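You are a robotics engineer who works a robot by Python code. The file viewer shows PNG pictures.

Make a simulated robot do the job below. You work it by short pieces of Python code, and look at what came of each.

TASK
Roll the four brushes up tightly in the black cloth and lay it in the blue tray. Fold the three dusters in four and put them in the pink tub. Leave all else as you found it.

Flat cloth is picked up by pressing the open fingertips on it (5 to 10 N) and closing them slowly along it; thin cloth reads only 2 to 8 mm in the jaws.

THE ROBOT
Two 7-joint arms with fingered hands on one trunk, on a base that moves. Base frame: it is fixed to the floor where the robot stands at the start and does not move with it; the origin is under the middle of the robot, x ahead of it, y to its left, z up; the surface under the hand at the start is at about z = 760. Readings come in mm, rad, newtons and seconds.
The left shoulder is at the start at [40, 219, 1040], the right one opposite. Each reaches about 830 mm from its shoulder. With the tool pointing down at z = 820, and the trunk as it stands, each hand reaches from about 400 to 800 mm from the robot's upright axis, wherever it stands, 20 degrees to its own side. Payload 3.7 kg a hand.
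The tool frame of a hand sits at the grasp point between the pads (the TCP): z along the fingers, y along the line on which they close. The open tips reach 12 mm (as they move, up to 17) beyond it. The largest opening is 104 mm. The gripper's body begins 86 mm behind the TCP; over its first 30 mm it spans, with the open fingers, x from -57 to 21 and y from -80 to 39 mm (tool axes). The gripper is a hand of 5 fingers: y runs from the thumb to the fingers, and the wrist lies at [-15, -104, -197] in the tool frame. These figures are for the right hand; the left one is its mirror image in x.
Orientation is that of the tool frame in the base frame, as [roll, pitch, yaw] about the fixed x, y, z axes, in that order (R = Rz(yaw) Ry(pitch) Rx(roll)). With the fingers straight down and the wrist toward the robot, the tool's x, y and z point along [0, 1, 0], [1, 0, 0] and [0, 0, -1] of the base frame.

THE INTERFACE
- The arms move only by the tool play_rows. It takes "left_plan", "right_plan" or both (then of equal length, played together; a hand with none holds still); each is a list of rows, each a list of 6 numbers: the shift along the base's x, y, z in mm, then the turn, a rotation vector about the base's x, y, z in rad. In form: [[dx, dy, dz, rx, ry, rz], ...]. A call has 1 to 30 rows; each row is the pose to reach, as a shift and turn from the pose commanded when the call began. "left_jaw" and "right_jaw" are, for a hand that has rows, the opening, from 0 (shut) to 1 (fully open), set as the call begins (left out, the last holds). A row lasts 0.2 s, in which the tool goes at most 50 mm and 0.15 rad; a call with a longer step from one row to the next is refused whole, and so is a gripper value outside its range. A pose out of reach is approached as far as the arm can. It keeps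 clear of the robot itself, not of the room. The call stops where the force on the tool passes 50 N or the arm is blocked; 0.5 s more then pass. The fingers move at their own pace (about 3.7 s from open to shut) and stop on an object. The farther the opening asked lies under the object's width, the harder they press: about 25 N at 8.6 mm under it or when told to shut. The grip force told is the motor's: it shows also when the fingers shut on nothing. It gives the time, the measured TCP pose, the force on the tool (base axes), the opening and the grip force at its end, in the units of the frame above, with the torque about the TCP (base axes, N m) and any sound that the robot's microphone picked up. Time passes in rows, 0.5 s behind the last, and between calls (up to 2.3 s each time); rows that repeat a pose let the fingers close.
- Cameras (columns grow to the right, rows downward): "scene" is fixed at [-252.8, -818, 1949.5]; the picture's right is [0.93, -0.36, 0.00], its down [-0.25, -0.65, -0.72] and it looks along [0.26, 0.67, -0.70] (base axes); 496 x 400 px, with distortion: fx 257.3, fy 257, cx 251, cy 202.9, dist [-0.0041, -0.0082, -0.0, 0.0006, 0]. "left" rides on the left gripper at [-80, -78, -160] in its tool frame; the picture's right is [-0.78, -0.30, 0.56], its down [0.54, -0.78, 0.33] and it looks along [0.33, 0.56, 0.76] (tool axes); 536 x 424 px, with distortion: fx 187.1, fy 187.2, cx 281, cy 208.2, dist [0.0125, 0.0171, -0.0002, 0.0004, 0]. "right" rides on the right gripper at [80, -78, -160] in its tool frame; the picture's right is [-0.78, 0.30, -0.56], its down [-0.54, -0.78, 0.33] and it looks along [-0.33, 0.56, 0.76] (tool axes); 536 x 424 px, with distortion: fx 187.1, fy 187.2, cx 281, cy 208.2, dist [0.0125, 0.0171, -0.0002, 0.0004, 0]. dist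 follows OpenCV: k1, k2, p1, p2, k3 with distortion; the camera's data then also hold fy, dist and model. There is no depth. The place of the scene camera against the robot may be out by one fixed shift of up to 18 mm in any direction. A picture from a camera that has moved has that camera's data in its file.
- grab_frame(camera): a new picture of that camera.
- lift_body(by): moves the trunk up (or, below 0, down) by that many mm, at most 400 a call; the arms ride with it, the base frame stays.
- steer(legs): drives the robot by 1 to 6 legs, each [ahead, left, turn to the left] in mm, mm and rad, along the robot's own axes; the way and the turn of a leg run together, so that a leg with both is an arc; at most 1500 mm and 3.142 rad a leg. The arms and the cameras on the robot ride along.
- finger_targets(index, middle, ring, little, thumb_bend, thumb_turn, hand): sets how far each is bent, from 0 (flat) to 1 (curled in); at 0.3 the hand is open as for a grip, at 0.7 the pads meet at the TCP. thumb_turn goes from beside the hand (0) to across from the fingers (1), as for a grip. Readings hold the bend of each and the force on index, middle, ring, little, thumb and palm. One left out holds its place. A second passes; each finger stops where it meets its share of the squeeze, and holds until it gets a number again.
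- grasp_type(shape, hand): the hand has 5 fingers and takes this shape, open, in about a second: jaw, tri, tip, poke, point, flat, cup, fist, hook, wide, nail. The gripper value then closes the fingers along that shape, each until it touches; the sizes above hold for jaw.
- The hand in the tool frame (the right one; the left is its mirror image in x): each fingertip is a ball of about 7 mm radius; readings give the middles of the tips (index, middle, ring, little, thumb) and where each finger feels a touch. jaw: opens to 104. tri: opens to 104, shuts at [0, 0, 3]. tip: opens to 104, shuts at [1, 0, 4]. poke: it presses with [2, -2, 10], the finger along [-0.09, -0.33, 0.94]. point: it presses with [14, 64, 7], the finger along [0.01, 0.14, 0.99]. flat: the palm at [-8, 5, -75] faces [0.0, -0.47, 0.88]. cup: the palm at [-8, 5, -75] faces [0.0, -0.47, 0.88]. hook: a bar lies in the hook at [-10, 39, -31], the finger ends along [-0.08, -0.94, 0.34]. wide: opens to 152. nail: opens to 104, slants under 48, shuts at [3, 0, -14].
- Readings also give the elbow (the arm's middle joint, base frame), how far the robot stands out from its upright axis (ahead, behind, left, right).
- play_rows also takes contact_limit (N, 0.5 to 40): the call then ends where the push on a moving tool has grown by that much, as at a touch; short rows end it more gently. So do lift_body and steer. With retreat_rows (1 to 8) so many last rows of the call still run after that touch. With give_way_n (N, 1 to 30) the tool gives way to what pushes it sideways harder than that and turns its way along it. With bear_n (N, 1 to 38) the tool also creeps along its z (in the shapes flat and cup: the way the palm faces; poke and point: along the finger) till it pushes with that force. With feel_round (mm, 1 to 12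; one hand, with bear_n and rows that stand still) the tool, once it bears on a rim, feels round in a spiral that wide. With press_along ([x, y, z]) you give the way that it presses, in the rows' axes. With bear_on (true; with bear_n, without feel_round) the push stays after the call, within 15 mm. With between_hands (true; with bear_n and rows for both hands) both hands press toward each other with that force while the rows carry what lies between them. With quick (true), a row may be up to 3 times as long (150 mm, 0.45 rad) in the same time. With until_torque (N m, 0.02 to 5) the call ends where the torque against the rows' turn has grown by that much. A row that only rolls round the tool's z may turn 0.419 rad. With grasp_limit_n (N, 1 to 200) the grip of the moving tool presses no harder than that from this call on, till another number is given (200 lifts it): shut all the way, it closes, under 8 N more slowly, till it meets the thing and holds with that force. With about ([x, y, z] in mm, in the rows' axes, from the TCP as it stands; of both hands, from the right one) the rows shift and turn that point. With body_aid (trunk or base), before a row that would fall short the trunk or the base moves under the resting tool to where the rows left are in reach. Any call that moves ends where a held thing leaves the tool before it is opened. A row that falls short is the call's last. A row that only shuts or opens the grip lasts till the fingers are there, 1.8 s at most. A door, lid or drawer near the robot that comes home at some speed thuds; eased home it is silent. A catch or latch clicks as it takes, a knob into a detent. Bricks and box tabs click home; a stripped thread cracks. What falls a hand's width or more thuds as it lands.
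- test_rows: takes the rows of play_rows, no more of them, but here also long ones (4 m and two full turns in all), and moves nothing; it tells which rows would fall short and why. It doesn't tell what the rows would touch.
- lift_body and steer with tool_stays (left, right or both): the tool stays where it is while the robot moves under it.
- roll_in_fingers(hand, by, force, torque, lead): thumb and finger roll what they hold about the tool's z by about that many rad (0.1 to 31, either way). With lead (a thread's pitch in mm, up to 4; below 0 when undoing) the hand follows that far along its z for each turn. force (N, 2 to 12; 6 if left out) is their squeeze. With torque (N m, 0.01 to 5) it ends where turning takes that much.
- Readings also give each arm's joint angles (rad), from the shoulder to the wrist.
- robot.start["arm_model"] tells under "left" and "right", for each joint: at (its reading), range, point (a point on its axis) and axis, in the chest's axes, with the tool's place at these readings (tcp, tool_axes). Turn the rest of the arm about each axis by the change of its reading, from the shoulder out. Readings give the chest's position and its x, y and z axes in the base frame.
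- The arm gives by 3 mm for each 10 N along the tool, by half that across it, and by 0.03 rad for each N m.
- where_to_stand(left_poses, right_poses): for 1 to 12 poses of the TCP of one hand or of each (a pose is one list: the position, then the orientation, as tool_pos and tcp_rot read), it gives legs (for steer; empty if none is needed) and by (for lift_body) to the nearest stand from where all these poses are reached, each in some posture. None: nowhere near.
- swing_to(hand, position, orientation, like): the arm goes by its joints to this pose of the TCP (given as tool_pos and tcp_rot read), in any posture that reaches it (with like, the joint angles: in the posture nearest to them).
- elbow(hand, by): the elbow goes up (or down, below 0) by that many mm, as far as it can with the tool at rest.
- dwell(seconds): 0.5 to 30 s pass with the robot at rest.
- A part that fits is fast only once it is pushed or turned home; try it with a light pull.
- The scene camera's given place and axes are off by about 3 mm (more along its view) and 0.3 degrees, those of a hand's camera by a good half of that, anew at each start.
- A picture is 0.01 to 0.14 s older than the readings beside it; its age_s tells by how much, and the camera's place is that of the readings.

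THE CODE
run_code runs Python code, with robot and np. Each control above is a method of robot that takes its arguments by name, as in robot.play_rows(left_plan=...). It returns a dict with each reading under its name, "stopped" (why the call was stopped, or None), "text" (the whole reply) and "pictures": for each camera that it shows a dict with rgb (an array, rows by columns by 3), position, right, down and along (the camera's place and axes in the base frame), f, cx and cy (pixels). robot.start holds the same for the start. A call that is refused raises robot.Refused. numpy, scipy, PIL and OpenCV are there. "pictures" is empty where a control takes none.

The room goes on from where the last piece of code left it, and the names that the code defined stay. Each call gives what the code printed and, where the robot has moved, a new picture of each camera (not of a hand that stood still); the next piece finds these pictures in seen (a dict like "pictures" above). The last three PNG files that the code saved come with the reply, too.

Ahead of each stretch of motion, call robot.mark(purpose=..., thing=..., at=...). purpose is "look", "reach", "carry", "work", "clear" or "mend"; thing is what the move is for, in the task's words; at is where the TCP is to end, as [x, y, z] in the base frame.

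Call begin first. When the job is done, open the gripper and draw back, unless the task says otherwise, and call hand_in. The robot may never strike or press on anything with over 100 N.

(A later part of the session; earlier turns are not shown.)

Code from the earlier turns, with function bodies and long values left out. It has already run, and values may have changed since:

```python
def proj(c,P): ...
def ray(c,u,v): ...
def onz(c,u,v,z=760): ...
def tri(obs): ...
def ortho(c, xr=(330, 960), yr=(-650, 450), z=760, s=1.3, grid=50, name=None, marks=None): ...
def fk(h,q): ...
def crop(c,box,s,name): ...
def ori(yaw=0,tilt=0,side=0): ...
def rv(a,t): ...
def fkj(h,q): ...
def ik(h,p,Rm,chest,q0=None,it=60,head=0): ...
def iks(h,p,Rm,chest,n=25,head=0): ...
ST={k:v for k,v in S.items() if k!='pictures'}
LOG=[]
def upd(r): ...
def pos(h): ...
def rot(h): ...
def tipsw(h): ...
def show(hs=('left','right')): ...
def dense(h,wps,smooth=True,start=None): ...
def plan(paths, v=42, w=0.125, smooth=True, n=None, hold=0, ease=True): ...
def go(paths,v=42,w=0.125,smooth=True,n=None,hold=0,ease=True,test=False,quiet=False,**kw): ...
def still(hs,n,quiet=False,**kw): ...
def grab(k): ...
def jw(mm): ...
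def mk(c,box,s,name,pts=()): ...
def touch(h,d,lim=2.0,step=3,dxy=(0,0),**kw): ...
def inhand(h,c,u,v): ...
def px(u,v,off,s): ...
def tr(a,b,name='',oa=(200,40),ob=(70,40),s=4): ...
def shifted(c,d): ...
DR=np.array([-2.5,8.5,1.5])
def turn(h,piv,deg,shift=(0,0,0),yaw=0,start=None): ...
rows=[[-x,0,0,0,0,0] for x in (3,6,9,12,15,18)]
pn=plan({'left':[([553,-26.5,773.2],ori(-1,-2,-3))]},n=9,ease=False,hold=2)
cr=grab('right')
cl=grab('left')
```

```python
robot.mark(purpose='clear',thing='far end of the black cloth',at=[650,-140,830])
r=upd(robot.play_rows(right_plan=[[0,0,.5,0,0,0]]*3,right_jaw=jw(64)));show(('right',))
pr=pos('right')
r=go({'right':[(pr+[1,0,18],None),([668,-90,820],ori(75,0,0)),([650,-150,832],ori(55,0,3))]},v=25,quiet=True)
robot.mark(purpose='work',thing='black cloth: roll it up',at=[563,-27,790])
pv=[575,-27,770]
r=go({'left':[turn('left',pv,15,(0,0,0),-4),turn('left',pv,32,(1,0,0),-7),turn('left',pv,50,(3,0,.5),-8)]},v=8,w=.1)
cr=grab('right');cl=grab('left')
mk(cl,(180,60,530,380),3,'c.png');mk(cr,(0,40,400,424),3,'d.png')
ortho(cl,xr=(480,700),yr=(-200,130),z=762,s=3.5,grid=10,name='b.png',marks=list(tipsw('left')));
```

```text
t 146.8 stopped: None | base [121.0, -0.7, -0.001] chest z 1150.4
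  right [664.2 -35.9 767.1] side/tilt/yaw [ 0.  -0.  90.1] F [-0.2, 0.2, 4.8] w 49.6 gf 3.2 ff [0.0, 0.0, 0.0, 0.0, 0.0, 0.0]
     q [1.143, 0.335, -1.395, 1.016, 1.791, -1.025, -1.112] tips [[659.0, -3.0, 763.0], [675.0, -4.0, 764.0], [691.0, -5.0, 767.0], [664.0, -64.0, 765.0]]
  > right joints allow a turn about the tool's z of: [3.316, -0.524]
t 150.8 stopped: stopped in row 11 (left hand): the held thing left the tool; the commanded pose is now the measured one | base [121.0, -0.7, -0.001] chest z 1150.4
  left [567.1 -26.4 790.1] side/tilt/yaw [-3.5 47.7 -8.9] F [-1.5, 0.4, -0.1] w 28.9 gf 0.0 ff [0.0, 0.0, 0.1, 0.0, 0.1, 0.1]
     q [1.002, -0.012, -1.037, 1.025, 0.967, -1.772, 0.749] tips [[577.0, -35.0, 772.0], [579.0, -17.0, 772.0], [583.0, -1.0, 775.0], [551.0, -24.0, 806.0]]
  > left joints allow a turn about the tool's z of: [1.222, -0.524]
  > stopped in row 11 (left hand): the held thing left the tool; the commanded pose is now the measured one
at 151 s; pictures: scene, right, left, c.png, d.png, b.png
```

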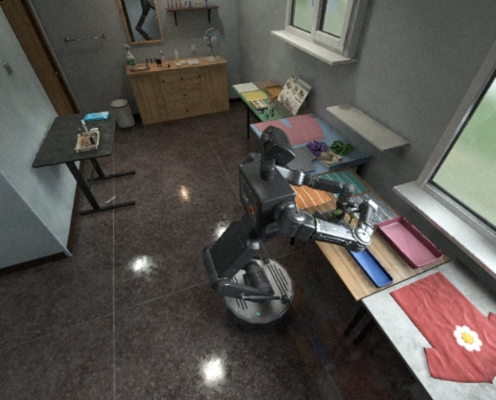

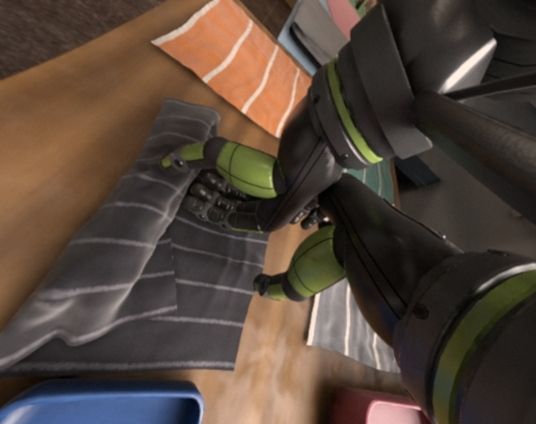

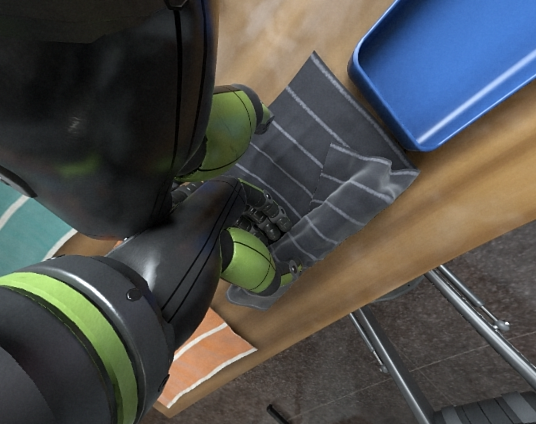

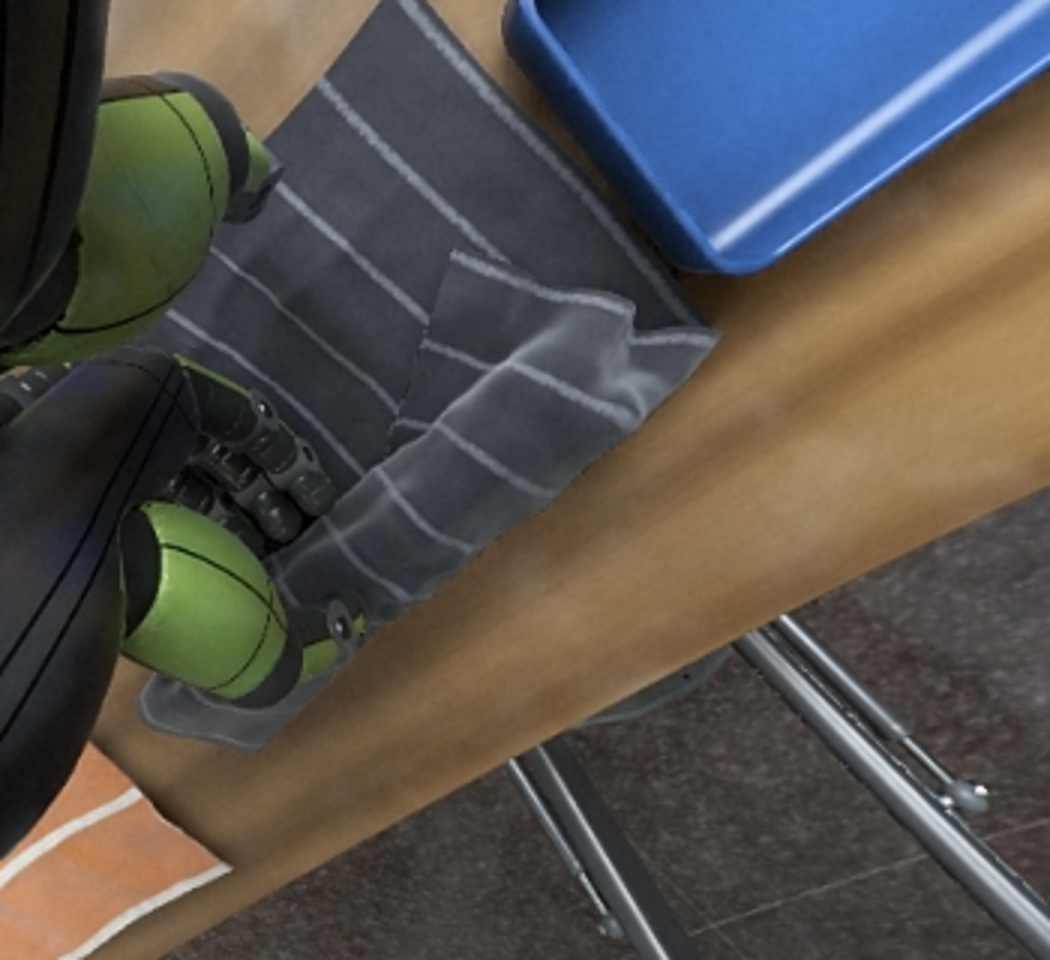

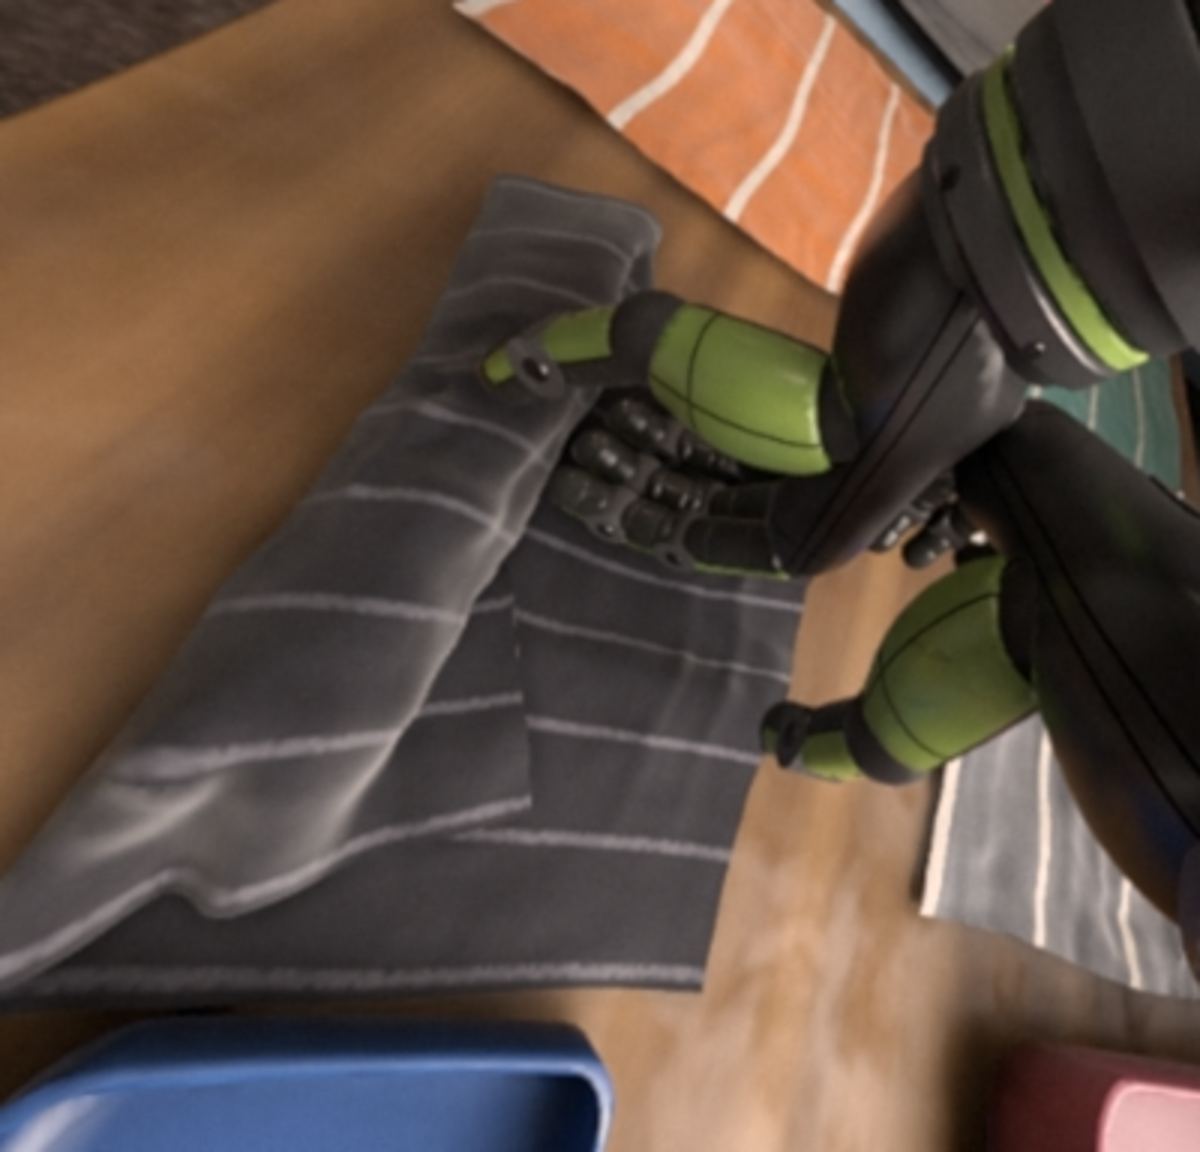

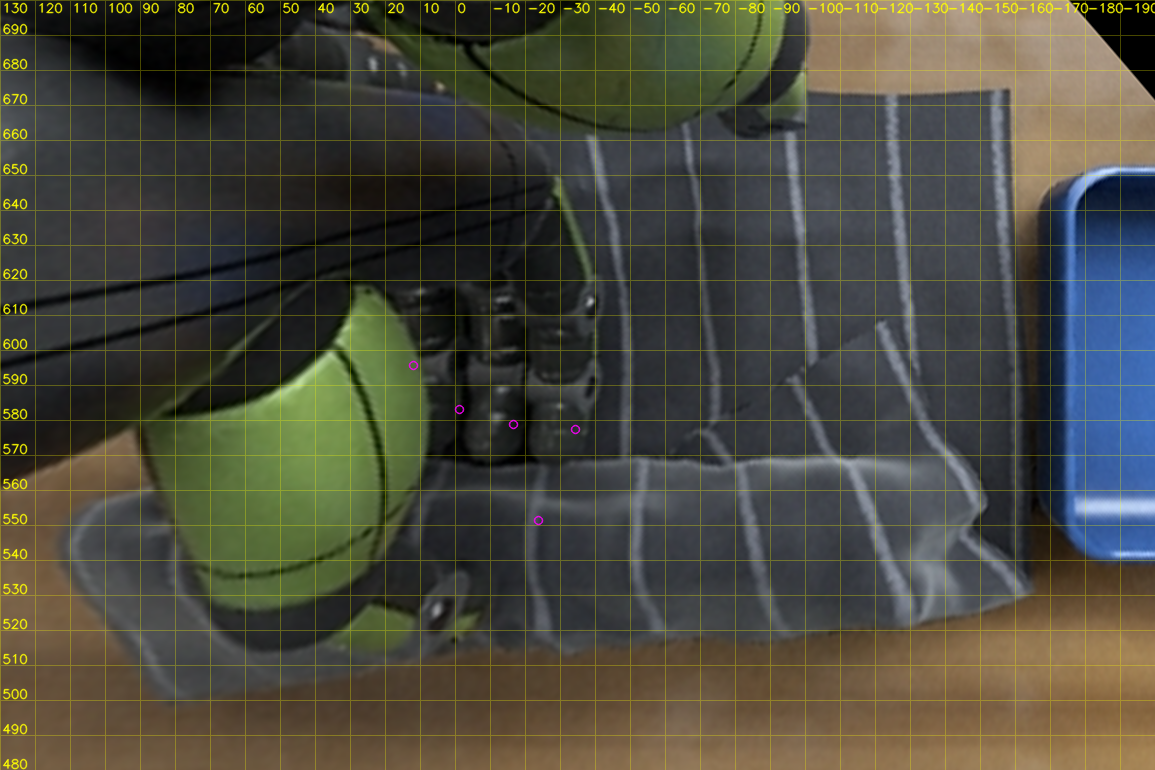

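```python
for l in LOG[-3:]:
    print({k:l[k] for k in ('clock','stopped','right_tool_pos','right_contact_force','right_grip_width','right_finger_force','left_tool_pos','left_contact_force','left_torque')})
print(LOG[-2]['text']);show()
```

```text
{'clock': 146.8, 'stopped': None, 'right_tool_pos': [664.2, -35.9, 767.1], 'right_contact_force': [-0.2, 0.2, 4.8], 'right_grip_width': 49.6, 'right_finger_force': 3.2, 'left_tool_pos': [552.8, -26.8, 774.1], 'left_contact_force': [-1.4, -0.2, 3.0], 'left_torque': [0.04, 0.0, 0.04]}
{'clock': 148.3, 'stopped': 'stopped in row 3 (right hand): the held thing left the tool; the commanded pose is now the measured one', 'right_tool_pos': [666.7, -55.8, 802.5], 'right_contact_force': [0.0, 0.2, 0.1], 'right_grip_width': 64.4, 'right_finger_force': 0.0, 'left_tool_pos': [553.1, -26.4, 774.3], 'left_contact_force': [-0.9, -0.3, 0.9], 'left_torque': [0.05, -0.03, 0.04]}
{'clock': 150.8, 'stopped': 'stopped in row 11 (left hand): the held thing left the tool; the commanded pose is now the measured one', 'right_tool_pos': [667.1, -56.7, 802.3], 'right_contact_force': [1.0, -0.3, -0.1], 'right_grip_width': 64.4, 'right_finger_force': 0.1, 'left_tool_pos': [567.1, -26.4, 790.1], 'left_contact_force': [-1.5, 0.4, -0.1], 'left_torque': [-0.04, -0.1, 0.06]}
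clock: 148.3
left_tool_pos: [553.1, -26.4, 774.3]
left_tcp_rot: [3.11, 0.047, 1.557]
left_contact_force: [-0.9, -0.3, 0.9]
left_torque: [0.05, -0.03, 0.04]
left_grip_width: 34.8
left_finger_force: 8.5
left_shape: jaw
left_bend: [0.57, 0.58, 0.6, 0.62, 0.55, 1.0]
left_finger forces: [3.4, 0.1, 0.1, 0.0, 3.2, 0.1]
left_fingertips: [[-5.8, 24.1, 3.5], [11.1, 23.1, 3.4], [28.0, 21.0, 0.6], [43.8, 20.0, -12.0], [-1.2, -28.6, 3.6]]
left_touch: [[-7.5, 18.2, 4.5], -, -, -, [0.2, -23.1, 2.6]]
left_joint angles: [0.752, 0.267, -1.316, 1.859, 0.148, -1.573, 1.347]
left_elbow: [379.9, 283.9, 927.1]
right_tool_pos: [666.7, -55.8, 802.5]
right_tcp_rot: [-3.141, -0.002, 3.019]
right_contact_force: [0.0, 0.2, 0.1]
right_torque: [-0.04, 0.0, 0.0]
right_grip_width: 64.4
right_finger_force: 0.0
right_shape: jaw
right_bend: [0.46, 0.46, 0.45, 0.45, 0.45, 0.99]
right_finger forces: [0.0, 0.0, 0.0, 0.1, 0.1, 0.0]
right_fingertips: [[5.4, 39.8, 4.2], [-10.5, 39.1, 3.8], [-27.6, 40.2, 0.4], [-42.7, 42.1, -12.4], [0.5, -39.8, 2.7]]
right_joint angles: [1.185, 0.449, -1.389, 1.185, 1.74, -0.995, -0.899]
right_elbow: [437.1, -339.0, 1043.1]
right joints allow a turn about the tool's z of: [3.316, -0.873]
trunk travel left (down, up): [-388.0, 83.0]
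robot x, y, heading: [121.1, -0.7, -0.001]
stands out: [610.0, 350.0, 340.0, 410.0]
chest position: [126.1, -0.6, 1150.5]
chest axes: [[1.0, 0.0, -0.0024], [0.0, 1.0, 0.0006], [0.0024, -0.0006, 1.0]]
stopped in row 3 (right hand): the held thing left the tool; the commanded pose is now the measured one
t 150.8 stopped: stopped in row 11 (left hand): the held thing left the tool; the commanded pose is now the measured one | base [121.0, -0.7, -0.001] chest z 1150.4
  left [567.1 -26.4 790.1] side/tilt/yaw [-3.5 47.7 -8.9] F [-1.5, 0.4, -0.1] w 28.9 gf 0.0 ff [0.0, 0.0, 0.1, 0.0, 0.1, 0.1]
     q [1.002, -0.012, -1.037, 1.025, 0.967, -1.772, 0.749] tips [[577.0, -35.0, 772.0], [579.0, -17.0, 772.0], [583.0, -1.0, 775.0], [551.0, -24.0, 806.0]]
  right [667.1 -56.7 802.3] side/tilt/yaw [ 0.1  0.  82.9] F [1.0, -0.3, -0.1] w 64.4 gf 0.1 ff [0.1, 0.0, 0.0, 0.1, 0.0, 0.0]
     q [1.185, 0.45, -1.389, 1.189, 1.738, -0.993, -0.897] tips [[667.0, -17.0, 798.0], [682.0, -19.0, 798.0], [699.0, -20.0, 802.0], [662.0, -96.0, 800.0]]
  > left joints allow a turn about the tool's z of: [1.222, -0.524]
  > stopped in row 11 (left hand): the held thing left the tool; the commanded pose is now the measured one
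at 151 s; pictures: none, as the robot has not moved
```

```python
_go=go
def go(paths,allow=False,**kw):
    r=_go(paths,**kw)
    if r is not None and r['stopped'] and not allow and 'contact_limit' not in kw:
        if kw.get('quiet'): show(tuple(paths))
        raise RuntimeError('stopped: '+r['stopped'])
    return r
robot.mark(purpose='reach',thing='far edge of the black cloth',at=[652,-122,770])
pr=pos('right')
r=go({'right':[(pr+[12,-22,6],ori(80)),([675,-135,822],ori(45)),([655,-135,815],ori(10,0,0))]},v=25,right_jaw=jw(34))
pl=pos('left')
r=go({'left':[(pl+[10,2,12],None),([615,15,818],ori(-8,25,-2)),([650,52,812],ori(-8,0,0))]},v=18,w=.1,left_jaw=jw(34))
cr=grab('right');cl=grab('left')
ortho(cl,xr=(480,720),yr=(-200,130),z=761,s=3.5,grid=10,name='a.png',marks=list(tipsw('left')))
ortho(cr,xr=(480,720),yr=(-200,130),z=759,s=3.5,grid=10,name='b.png',marks=list(tipsw('right')));
```

```text
t 153.8 stopped: None | base [121.0, -0.7, -0.001] chest z 1150.1
  right [ 654.6 -134.5  815.1] side/tilt/yaw [-0.1  0.   9.7] F [0.1, -0.1, 0.0] w 33.1 gf 0.0 ff [0.1, 0.0, 0.0, 0.0, 0.0, 0.0]
     q [1.122, 0.71, -1.426, 1.782, 0.658, -1.119, 1.04] tips [[678.0, -125.0, 811.0], [680.0, -141.0, 811.0], [685.0, -157.0, 815.0], [631.0, -139.0, 812.0]]
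  > right joints allow a turn about the tool's z of: [1.047, -2.443]
t 156.3 stopped: None | base [121.0, -0.7, -0.001] chest z 1150.4
  left [649.4  52.4 812.2] side/tilt/yaw [-0.4  0.3 -8. ] F [-0.3, -0.6, -0.1] w 36.7 gf 0.1 ff [0.0, 0.0, 0.1, 0.1, 0.0, 0.0]
     q [0.902, 0.431, -1.147, 1.716, 0.461, -1.361, 0.977] tips [[673.0, 43.0, 808.0], [675.0, 60.0, 808.0], [677.0, 77.0, 812.0], [624.0, 55.0, 810.0]]
  > left joints allow a turn about the tool's z of: [2.443, -2.269]
at 156 s; pictures: scene, right, left, a.png, b.png
```

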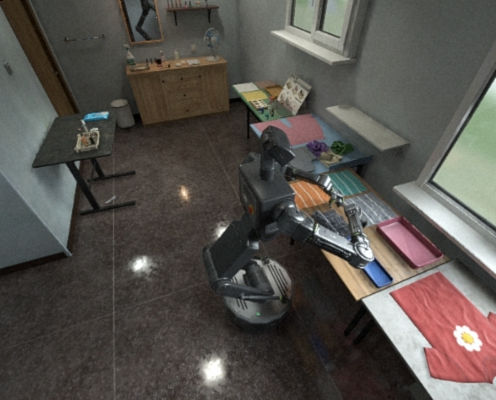

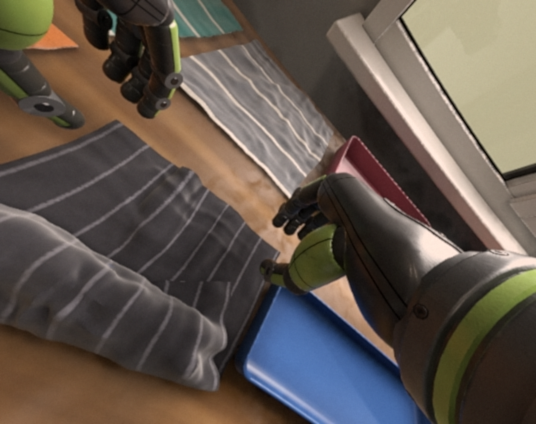

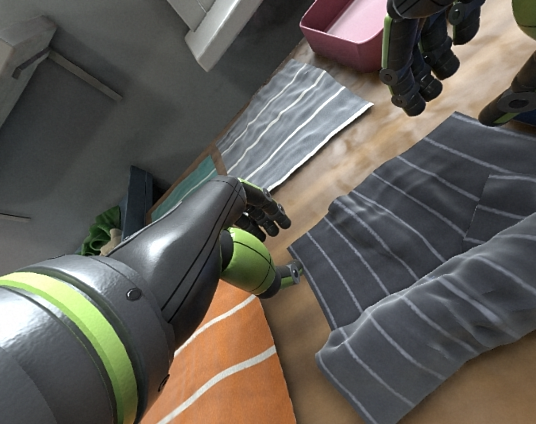

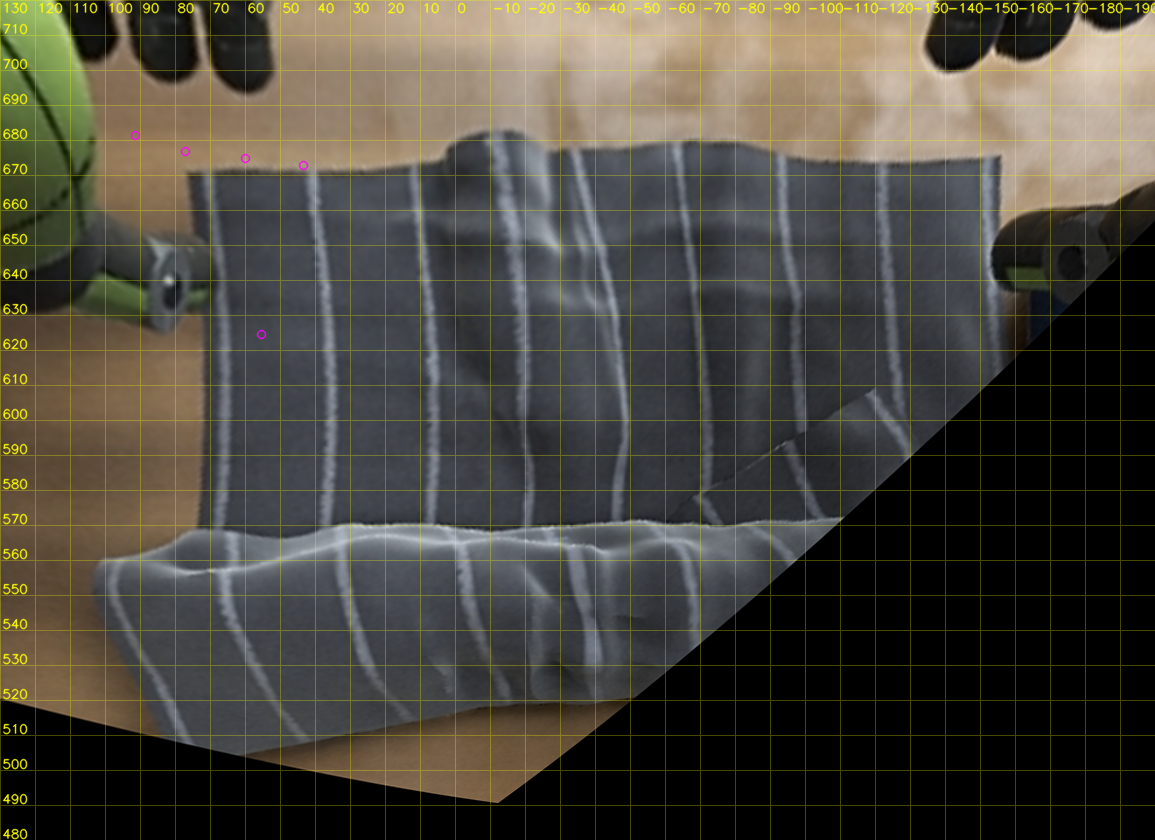

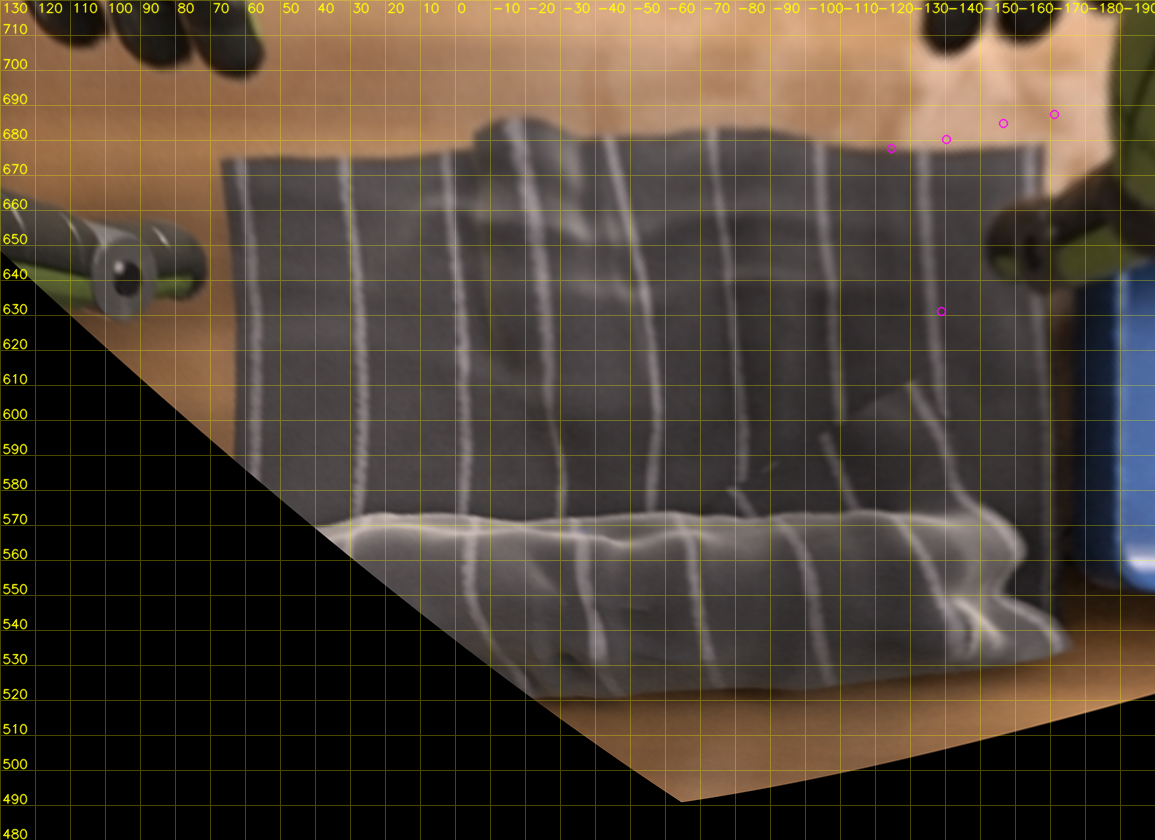

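```python
robot.mark(purpose='reach',thing='far edge of the black cloth',at=[644,42,770])
r=go({'left':[([644.5,43,790],ori(-7,-.5)),([644,42,773.5],None)],'right':[([651.5,-122,797],ori(7,-.5)),([651,-120,771],None)]},v=14,quiet=True)
still(('left','right'),6,bear_n=7)
r=still(('left','right'),10,bear_n=7,left_jaw=0,right_jaw=0,grasp_limit_n=12)
print(ST['left_fingertips'],ST['right_fingertips'])
cr=grab('right');cl=grab('left')
mk(cl,(200,40,530,330),4,'c.png');mk(cr,(70,40,400,330),4,'d.png')
```

```text
t 159.6 stopped: None | base [121.1, -0.7, -0.001] chest z 1150.1
  left [645.5  41.5 770.3] side/tilt/yaw [-0.1 -1.1 -7.2] F [0.9, -0.5, 7.5] w 27.6 gf 0.8 ff [0.1, 0.0, 0.0, 0.0, 1.6, 0.0]
     q [0.829, 0.393, -1.185, 1.648, 0.342, -1.283, 1.025] tips [[664.0, 33.0, 768.0], [667.0, 50.0, 767.0], [665.0, 66.0, 770.0], [628.0, 42.0, 767.0]]
  right [ 651.2 -119.3  769.2] side/tilt/yaw [ 0.2 -0.4  7.1] F [-1.3, -0.7, 7.6] w 34.2 gf 0.1 ff [0.0, 0.1, 0.1, 0.0, 2.0, 0.0]
     q [1.044, 0.639, -1.463, 1.705, 0.531, -1.084, 1.147] tips [[675.0, -111.0, 765.0], [676.0, -127.0, 765.0], [680.0, -143.0, 769.0], [627.0, -123.0, 766.0]]
  > left joints allow a turn about the tool's z of: [2.269, -1.396]
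  > right joints allow a turn about the tool's z of: [2.443, -0.698]
t 163.6 stopped: None | base [121.1, -0.7, -0.001] chest z 1150.1
  left [645.3  41.8 770. ] side/tilt/yaw [-0.2 -1.1 -7.2] F [0.1, -0.1, 6.6] w 8.0 gf 12.4 ff [0.0, 0.0, 0.0, 0.0, 0.0, 0.1]
     q [0.827, 0.393, -1.185, 1.649, 0.344, -1.281, 1.023] tips [[654.0, 35.0, 767.0], [654.0, 51.0, 768.0], [655.0, 67.0, 770.0], [642.0, 42.0, 770.0]]
  right [ 651.3 -118.9  769.8] side/tilt/yaw [ 0.2 -0.6  7.1] F [-1.6, -0.3, 7.9] w 0.0 gf 12.1 ff [0.1, 0.0, 0.0, 0.0, 2.4, 0.0]
     q [1.042, 0.641, -1.459, 1.709, 0.527, -1.086, 1.148] tips [[652.0, -111.0, 766.0], [653.0, -129.0, 765.0], [654.0, -146.0, 770.0], [643.0, -120.0, 766.0]]
  > left joints allow a turn about the tool's z of: [2.269, -1.396]
  > right joints allow a turn about the tool's z of: [2.443, -0.698]
[[-5.4, 9.8, 2.9], [10.6, 6.9, 1.7], [26.4, 6.7, 0.3], [41.8, 7.8, -11.7], [-0.5, -2.8, -0.3]] [[8.2, 1.9, 4.2], [-10.6, 0.8, 4.5], [-27.0, -0.4, -0.1], [-41.6, 2.1, -11.8], [-0.1, -8.8, 3.8]]
at 164 s; pictures: scene, right, left, c.png, d.png
```

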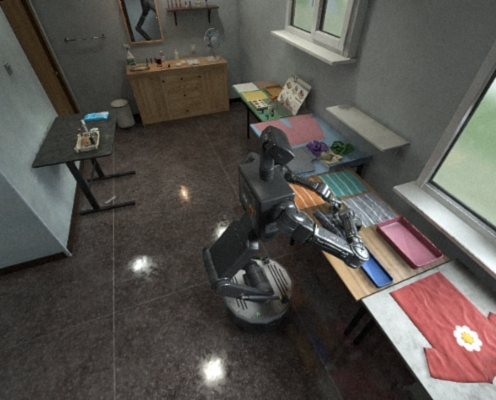

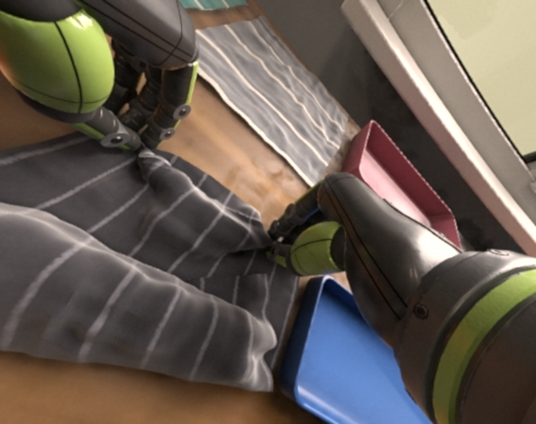

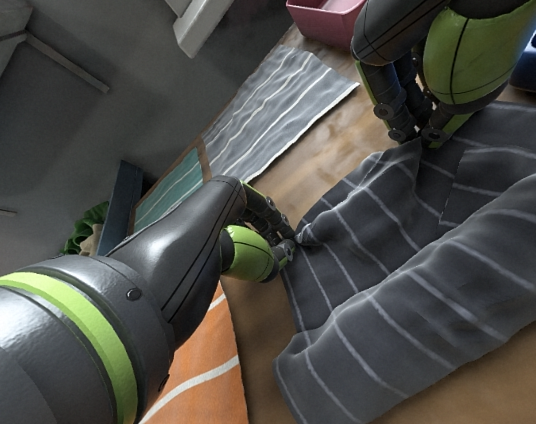

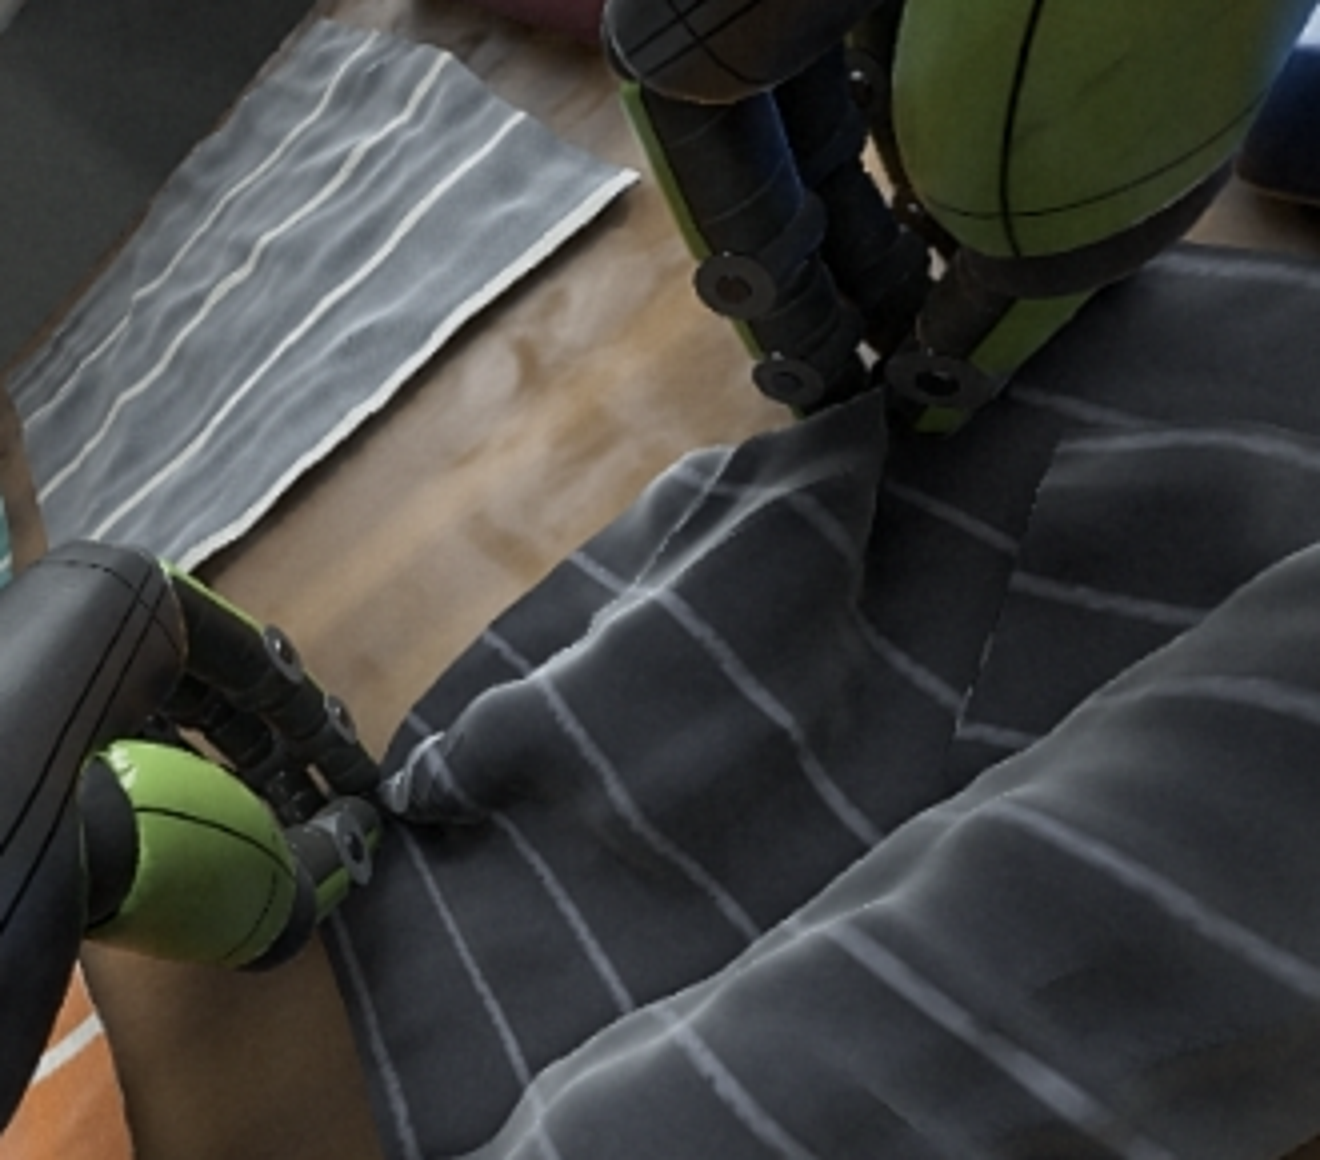

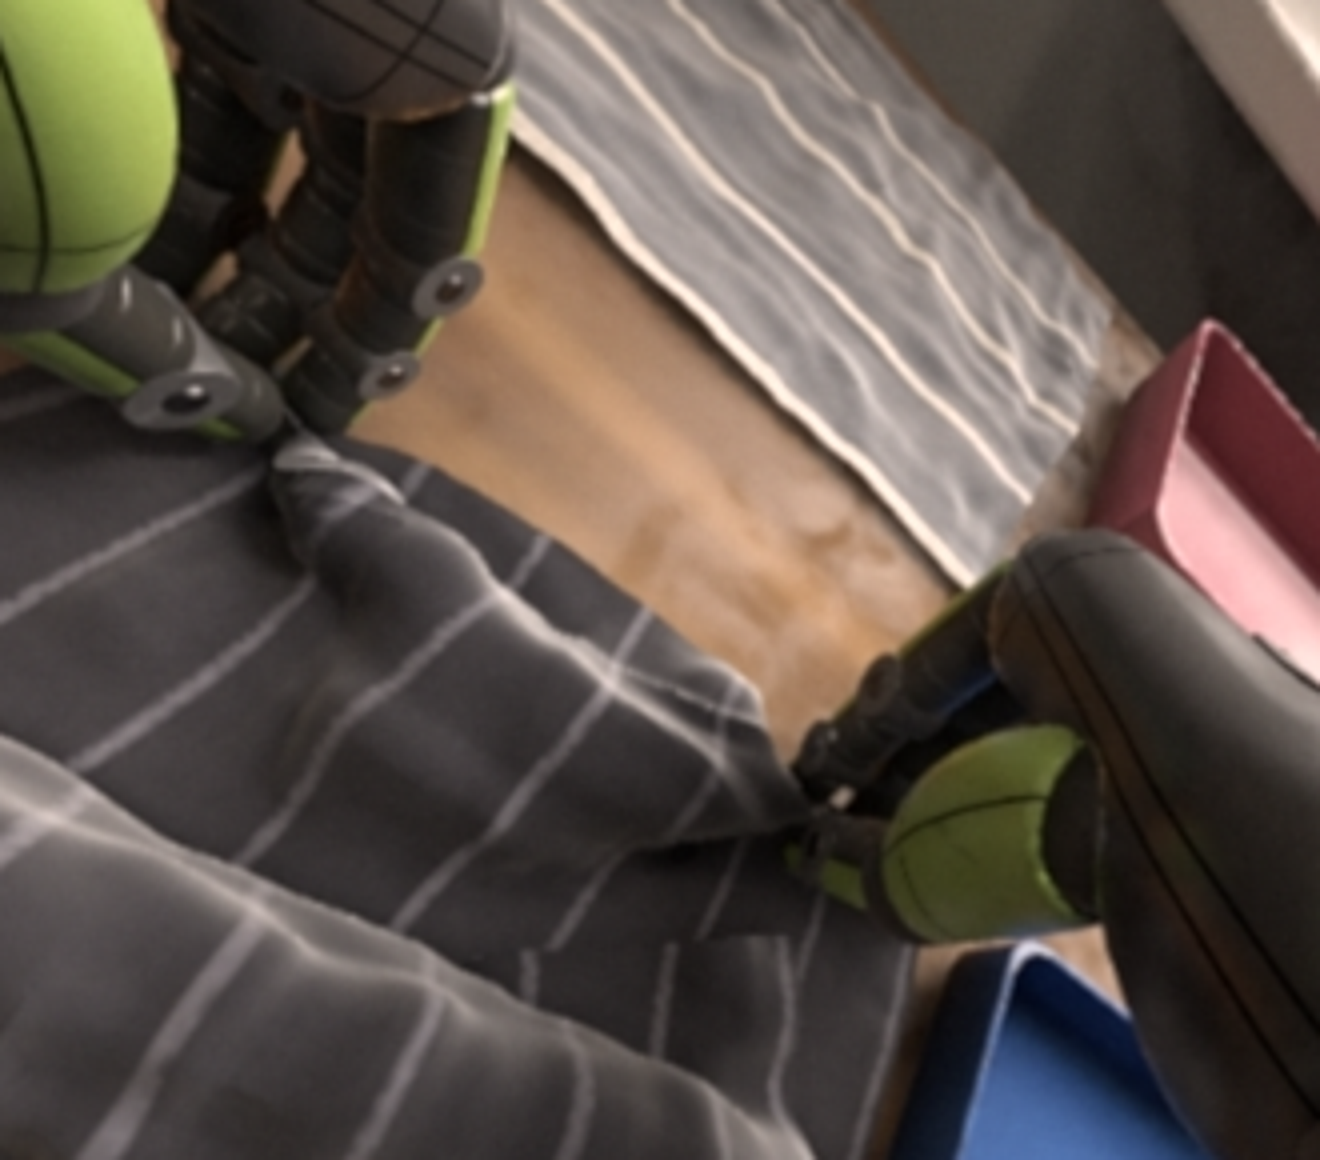

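```python
robot.mark(purpose='work',thing='black cloth: wrap the tail round the roll',at=[545,54,800])
pl,pr=pos('left'),pos('right')
r=go({'left':[(pl+[-1,0,11],None),(pl+[-10,3,31],ori(-7,-6))],'right':[(pr+[-1,0,11],None),(pr+[-12,1,31],ori(7,-6))]},v=9,w=.05)
print(ST['left_fingertips'],ST['right_fingertips'])
cr=grab('right');cl=grab('left')
mk(cl,(200,40,536,424),3,'c.png');mk(cr,(0,40,400,424),3,'d.png')
```

```text
t 165.3 stopped: None | base [121.0, -0.7, -0.001] chest z 1150.0
  left [634.5  45.1 797.1] side/tilt/yaw [ 0.4 -5.6 -6.9] F [-0.1, 0.0, 0.1] w 4.4 gf 12.2 ff [0.0, 0.1, 0.1, 0.0, 0.1, 0.1]
     q [0.815, 0.436, -1.18, 1.794, 0.262, -1.349, 1.073] tips [[644.0, 39.0, 794.0], [643.0, 55.0, 796.0], [642.0, 71.0, 798.0], [632.0, 45.0, 797.0]]
  right [ 639.1 -118.6  796.7] side/tilt/yaw [ 0.1 -5.8  7. ] F [-0.1, 0.2, 0.2] w 0.0 gf 12.2 ff [0.0, 0.0, 0.0, 0.0, 0.0, 0.0]
     q [1.025, 0.698, -1.438, 1.864, 0.408, -1.143, 1.229] tips [[640.0, -110.0, 793.0], [642.0, -130.0, 792.0], [642.0, -145.0, 797.0], [631.0, -120.0, 792.0]]
  > left joints allow a turn about the tool's z of: [3.491, -1.222]
  > right joints allow a turn about the tool's z of: [2.094, -0.873]
[[-5.3, 10.2, 4.1], [10.6, 6.9, 1.7], [26.9, 4.0, -0.3], [41.7, 5.8, -12.4], [-0.9, -2.9, 0.0]] [[8.2, 1.9, 4.2], [-11.8, 0.7, 5.0], [-27.0, -0.4, -0.1], [-41.6, 2.1, -11.8], [-0.1, -8.8, 3.8]]
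at 165 s; pictures: scene, right, left, c.png, d.png
```

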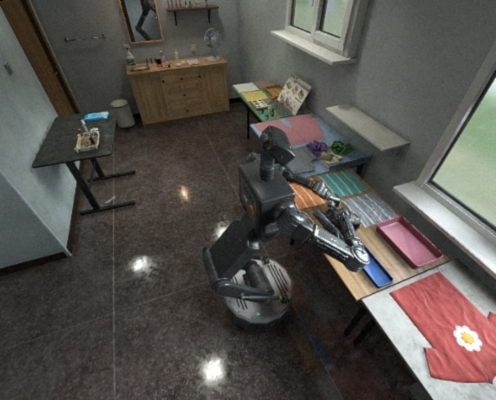

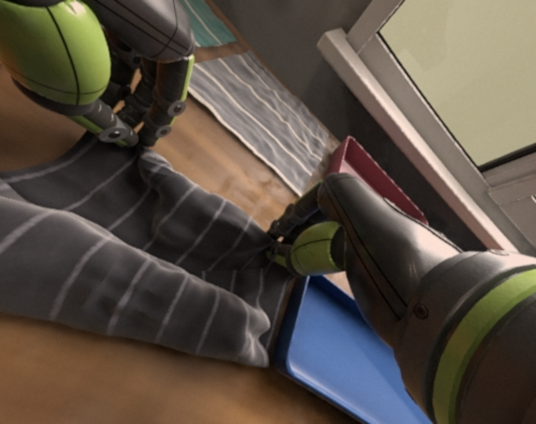

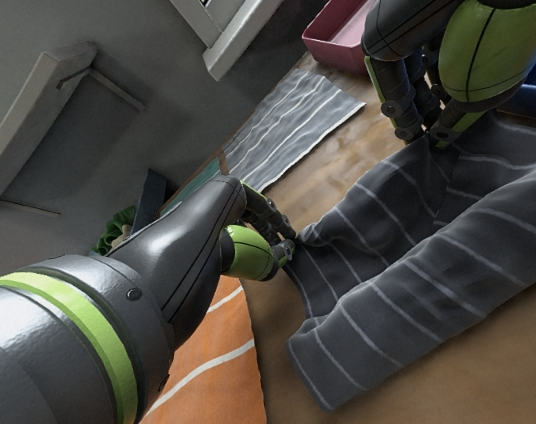

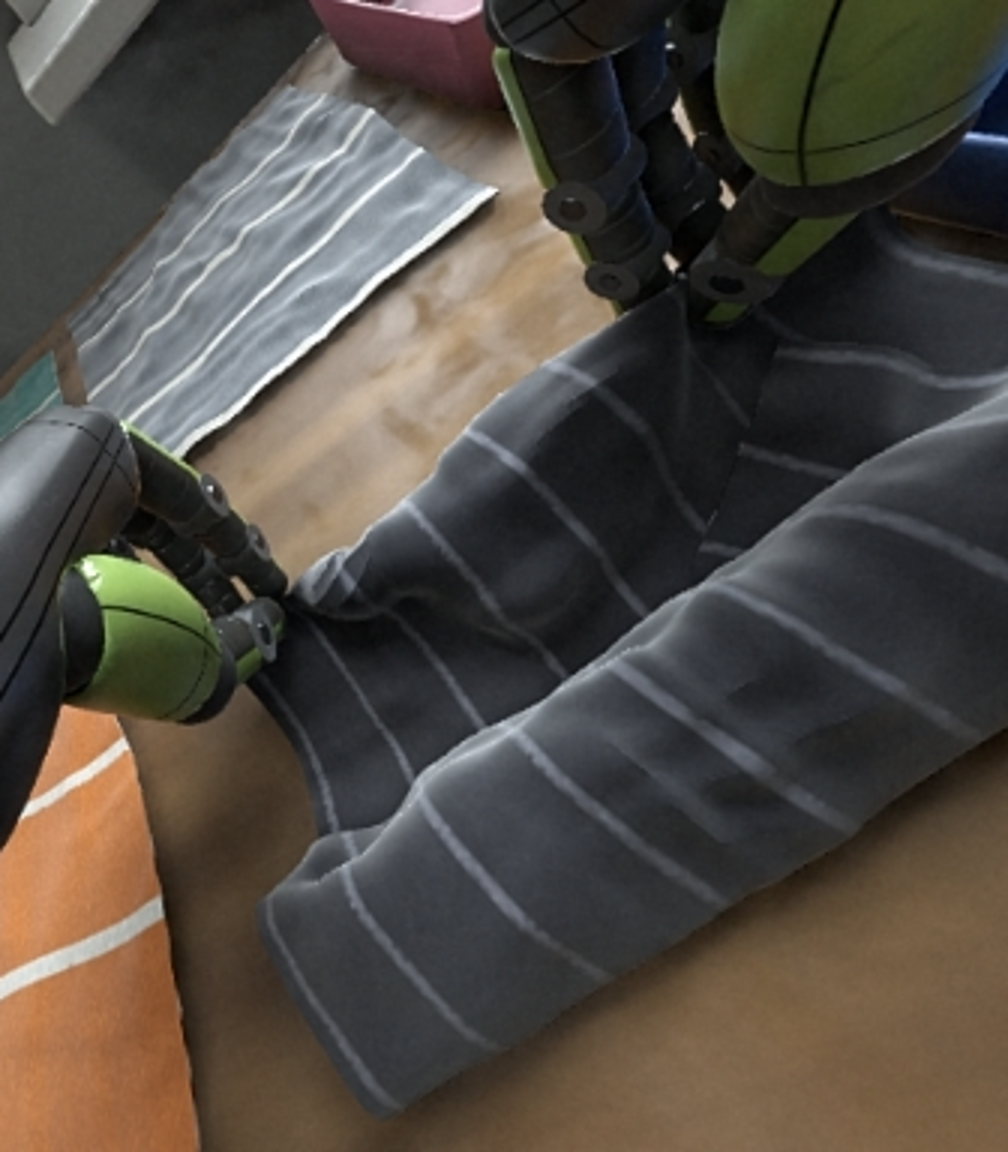

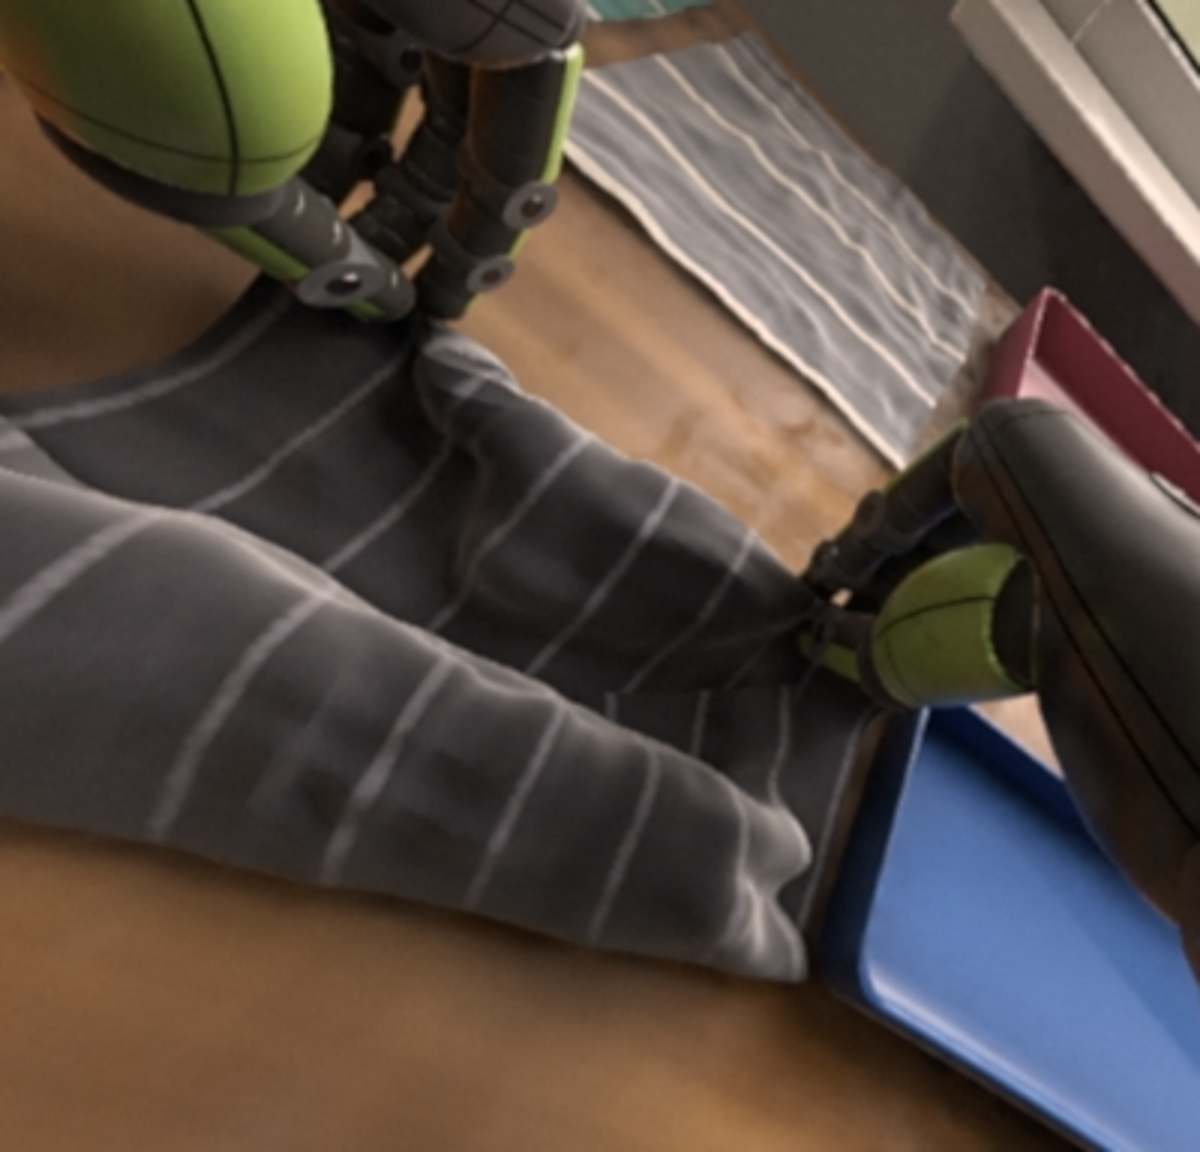

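```python
a=ortho(cl,xr=(480,680),yr=(-200,130),z=768,s=3.5,grid=10,name='a.png')
r=go({'left':[([610,50,817],ori(-7,-16)),([582,54,823],ori(-7,-27)),([560,56,812],ori(-7,-35))],
      'right':[([614,-116,815],ori(7,-16)),([587,-114,821],ori(7,-27)),([566,-113,810],ori(7,-35))]},v=9,w=.06)
cr=grab('right');cl=grab('left')
mk(cl,(200,0,536,384),3,'c.png');mk(cr,(0,0,400,384),3,'d.png')
```

```text
t 168.1 stopped: None | base [121.0, -0.7, -0.001] chest z 1151.0
  left [559.4  57.1 811.4] side/tilt/yaw [ -0.  -34.8  -7.2] F [-0.3, -0.1, 0.1] w 4.4 gf 11.7 ff [0.1, 0.1, 0.0, 0.0, 0.1, 0.0]
     q [0.504, 0.602, -1.353, 2.121, -0.607, -1.299, 1.421] tips [[568.0, 50.0, 813.0], [567.0, 67.0, 814.0], [566.0, 83.0, 814.0], [557.0, 57.0, 810.0]]
  right [ 566.  -113.3  810.9] side/tilt/yaw [ -0.1 -35.    6.8] F [-0.3, 0.3, 0.1] w 0.0 gf 12.3 ff [0.1, 0.0, 0.1, 0.1, 0.0, 0.1]
     q [0.688, 0.803, -1.541, 2.164, -0.567, -1.272, 1.627] tips [[569.0, -105.0, 809.0], [571.0, -125.0, 809.0], [569.0, -140.0, 811.0], [561.0, -114.0, 803.0]]
  > left joints allow a turn about the tool's z of: [1.92, -1.571]
  > right joints allow a turn about the tool's z of: [1.92, -1.745]
at 168 s; pictures: scene, right, left, a.png, c.png, d.png
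```

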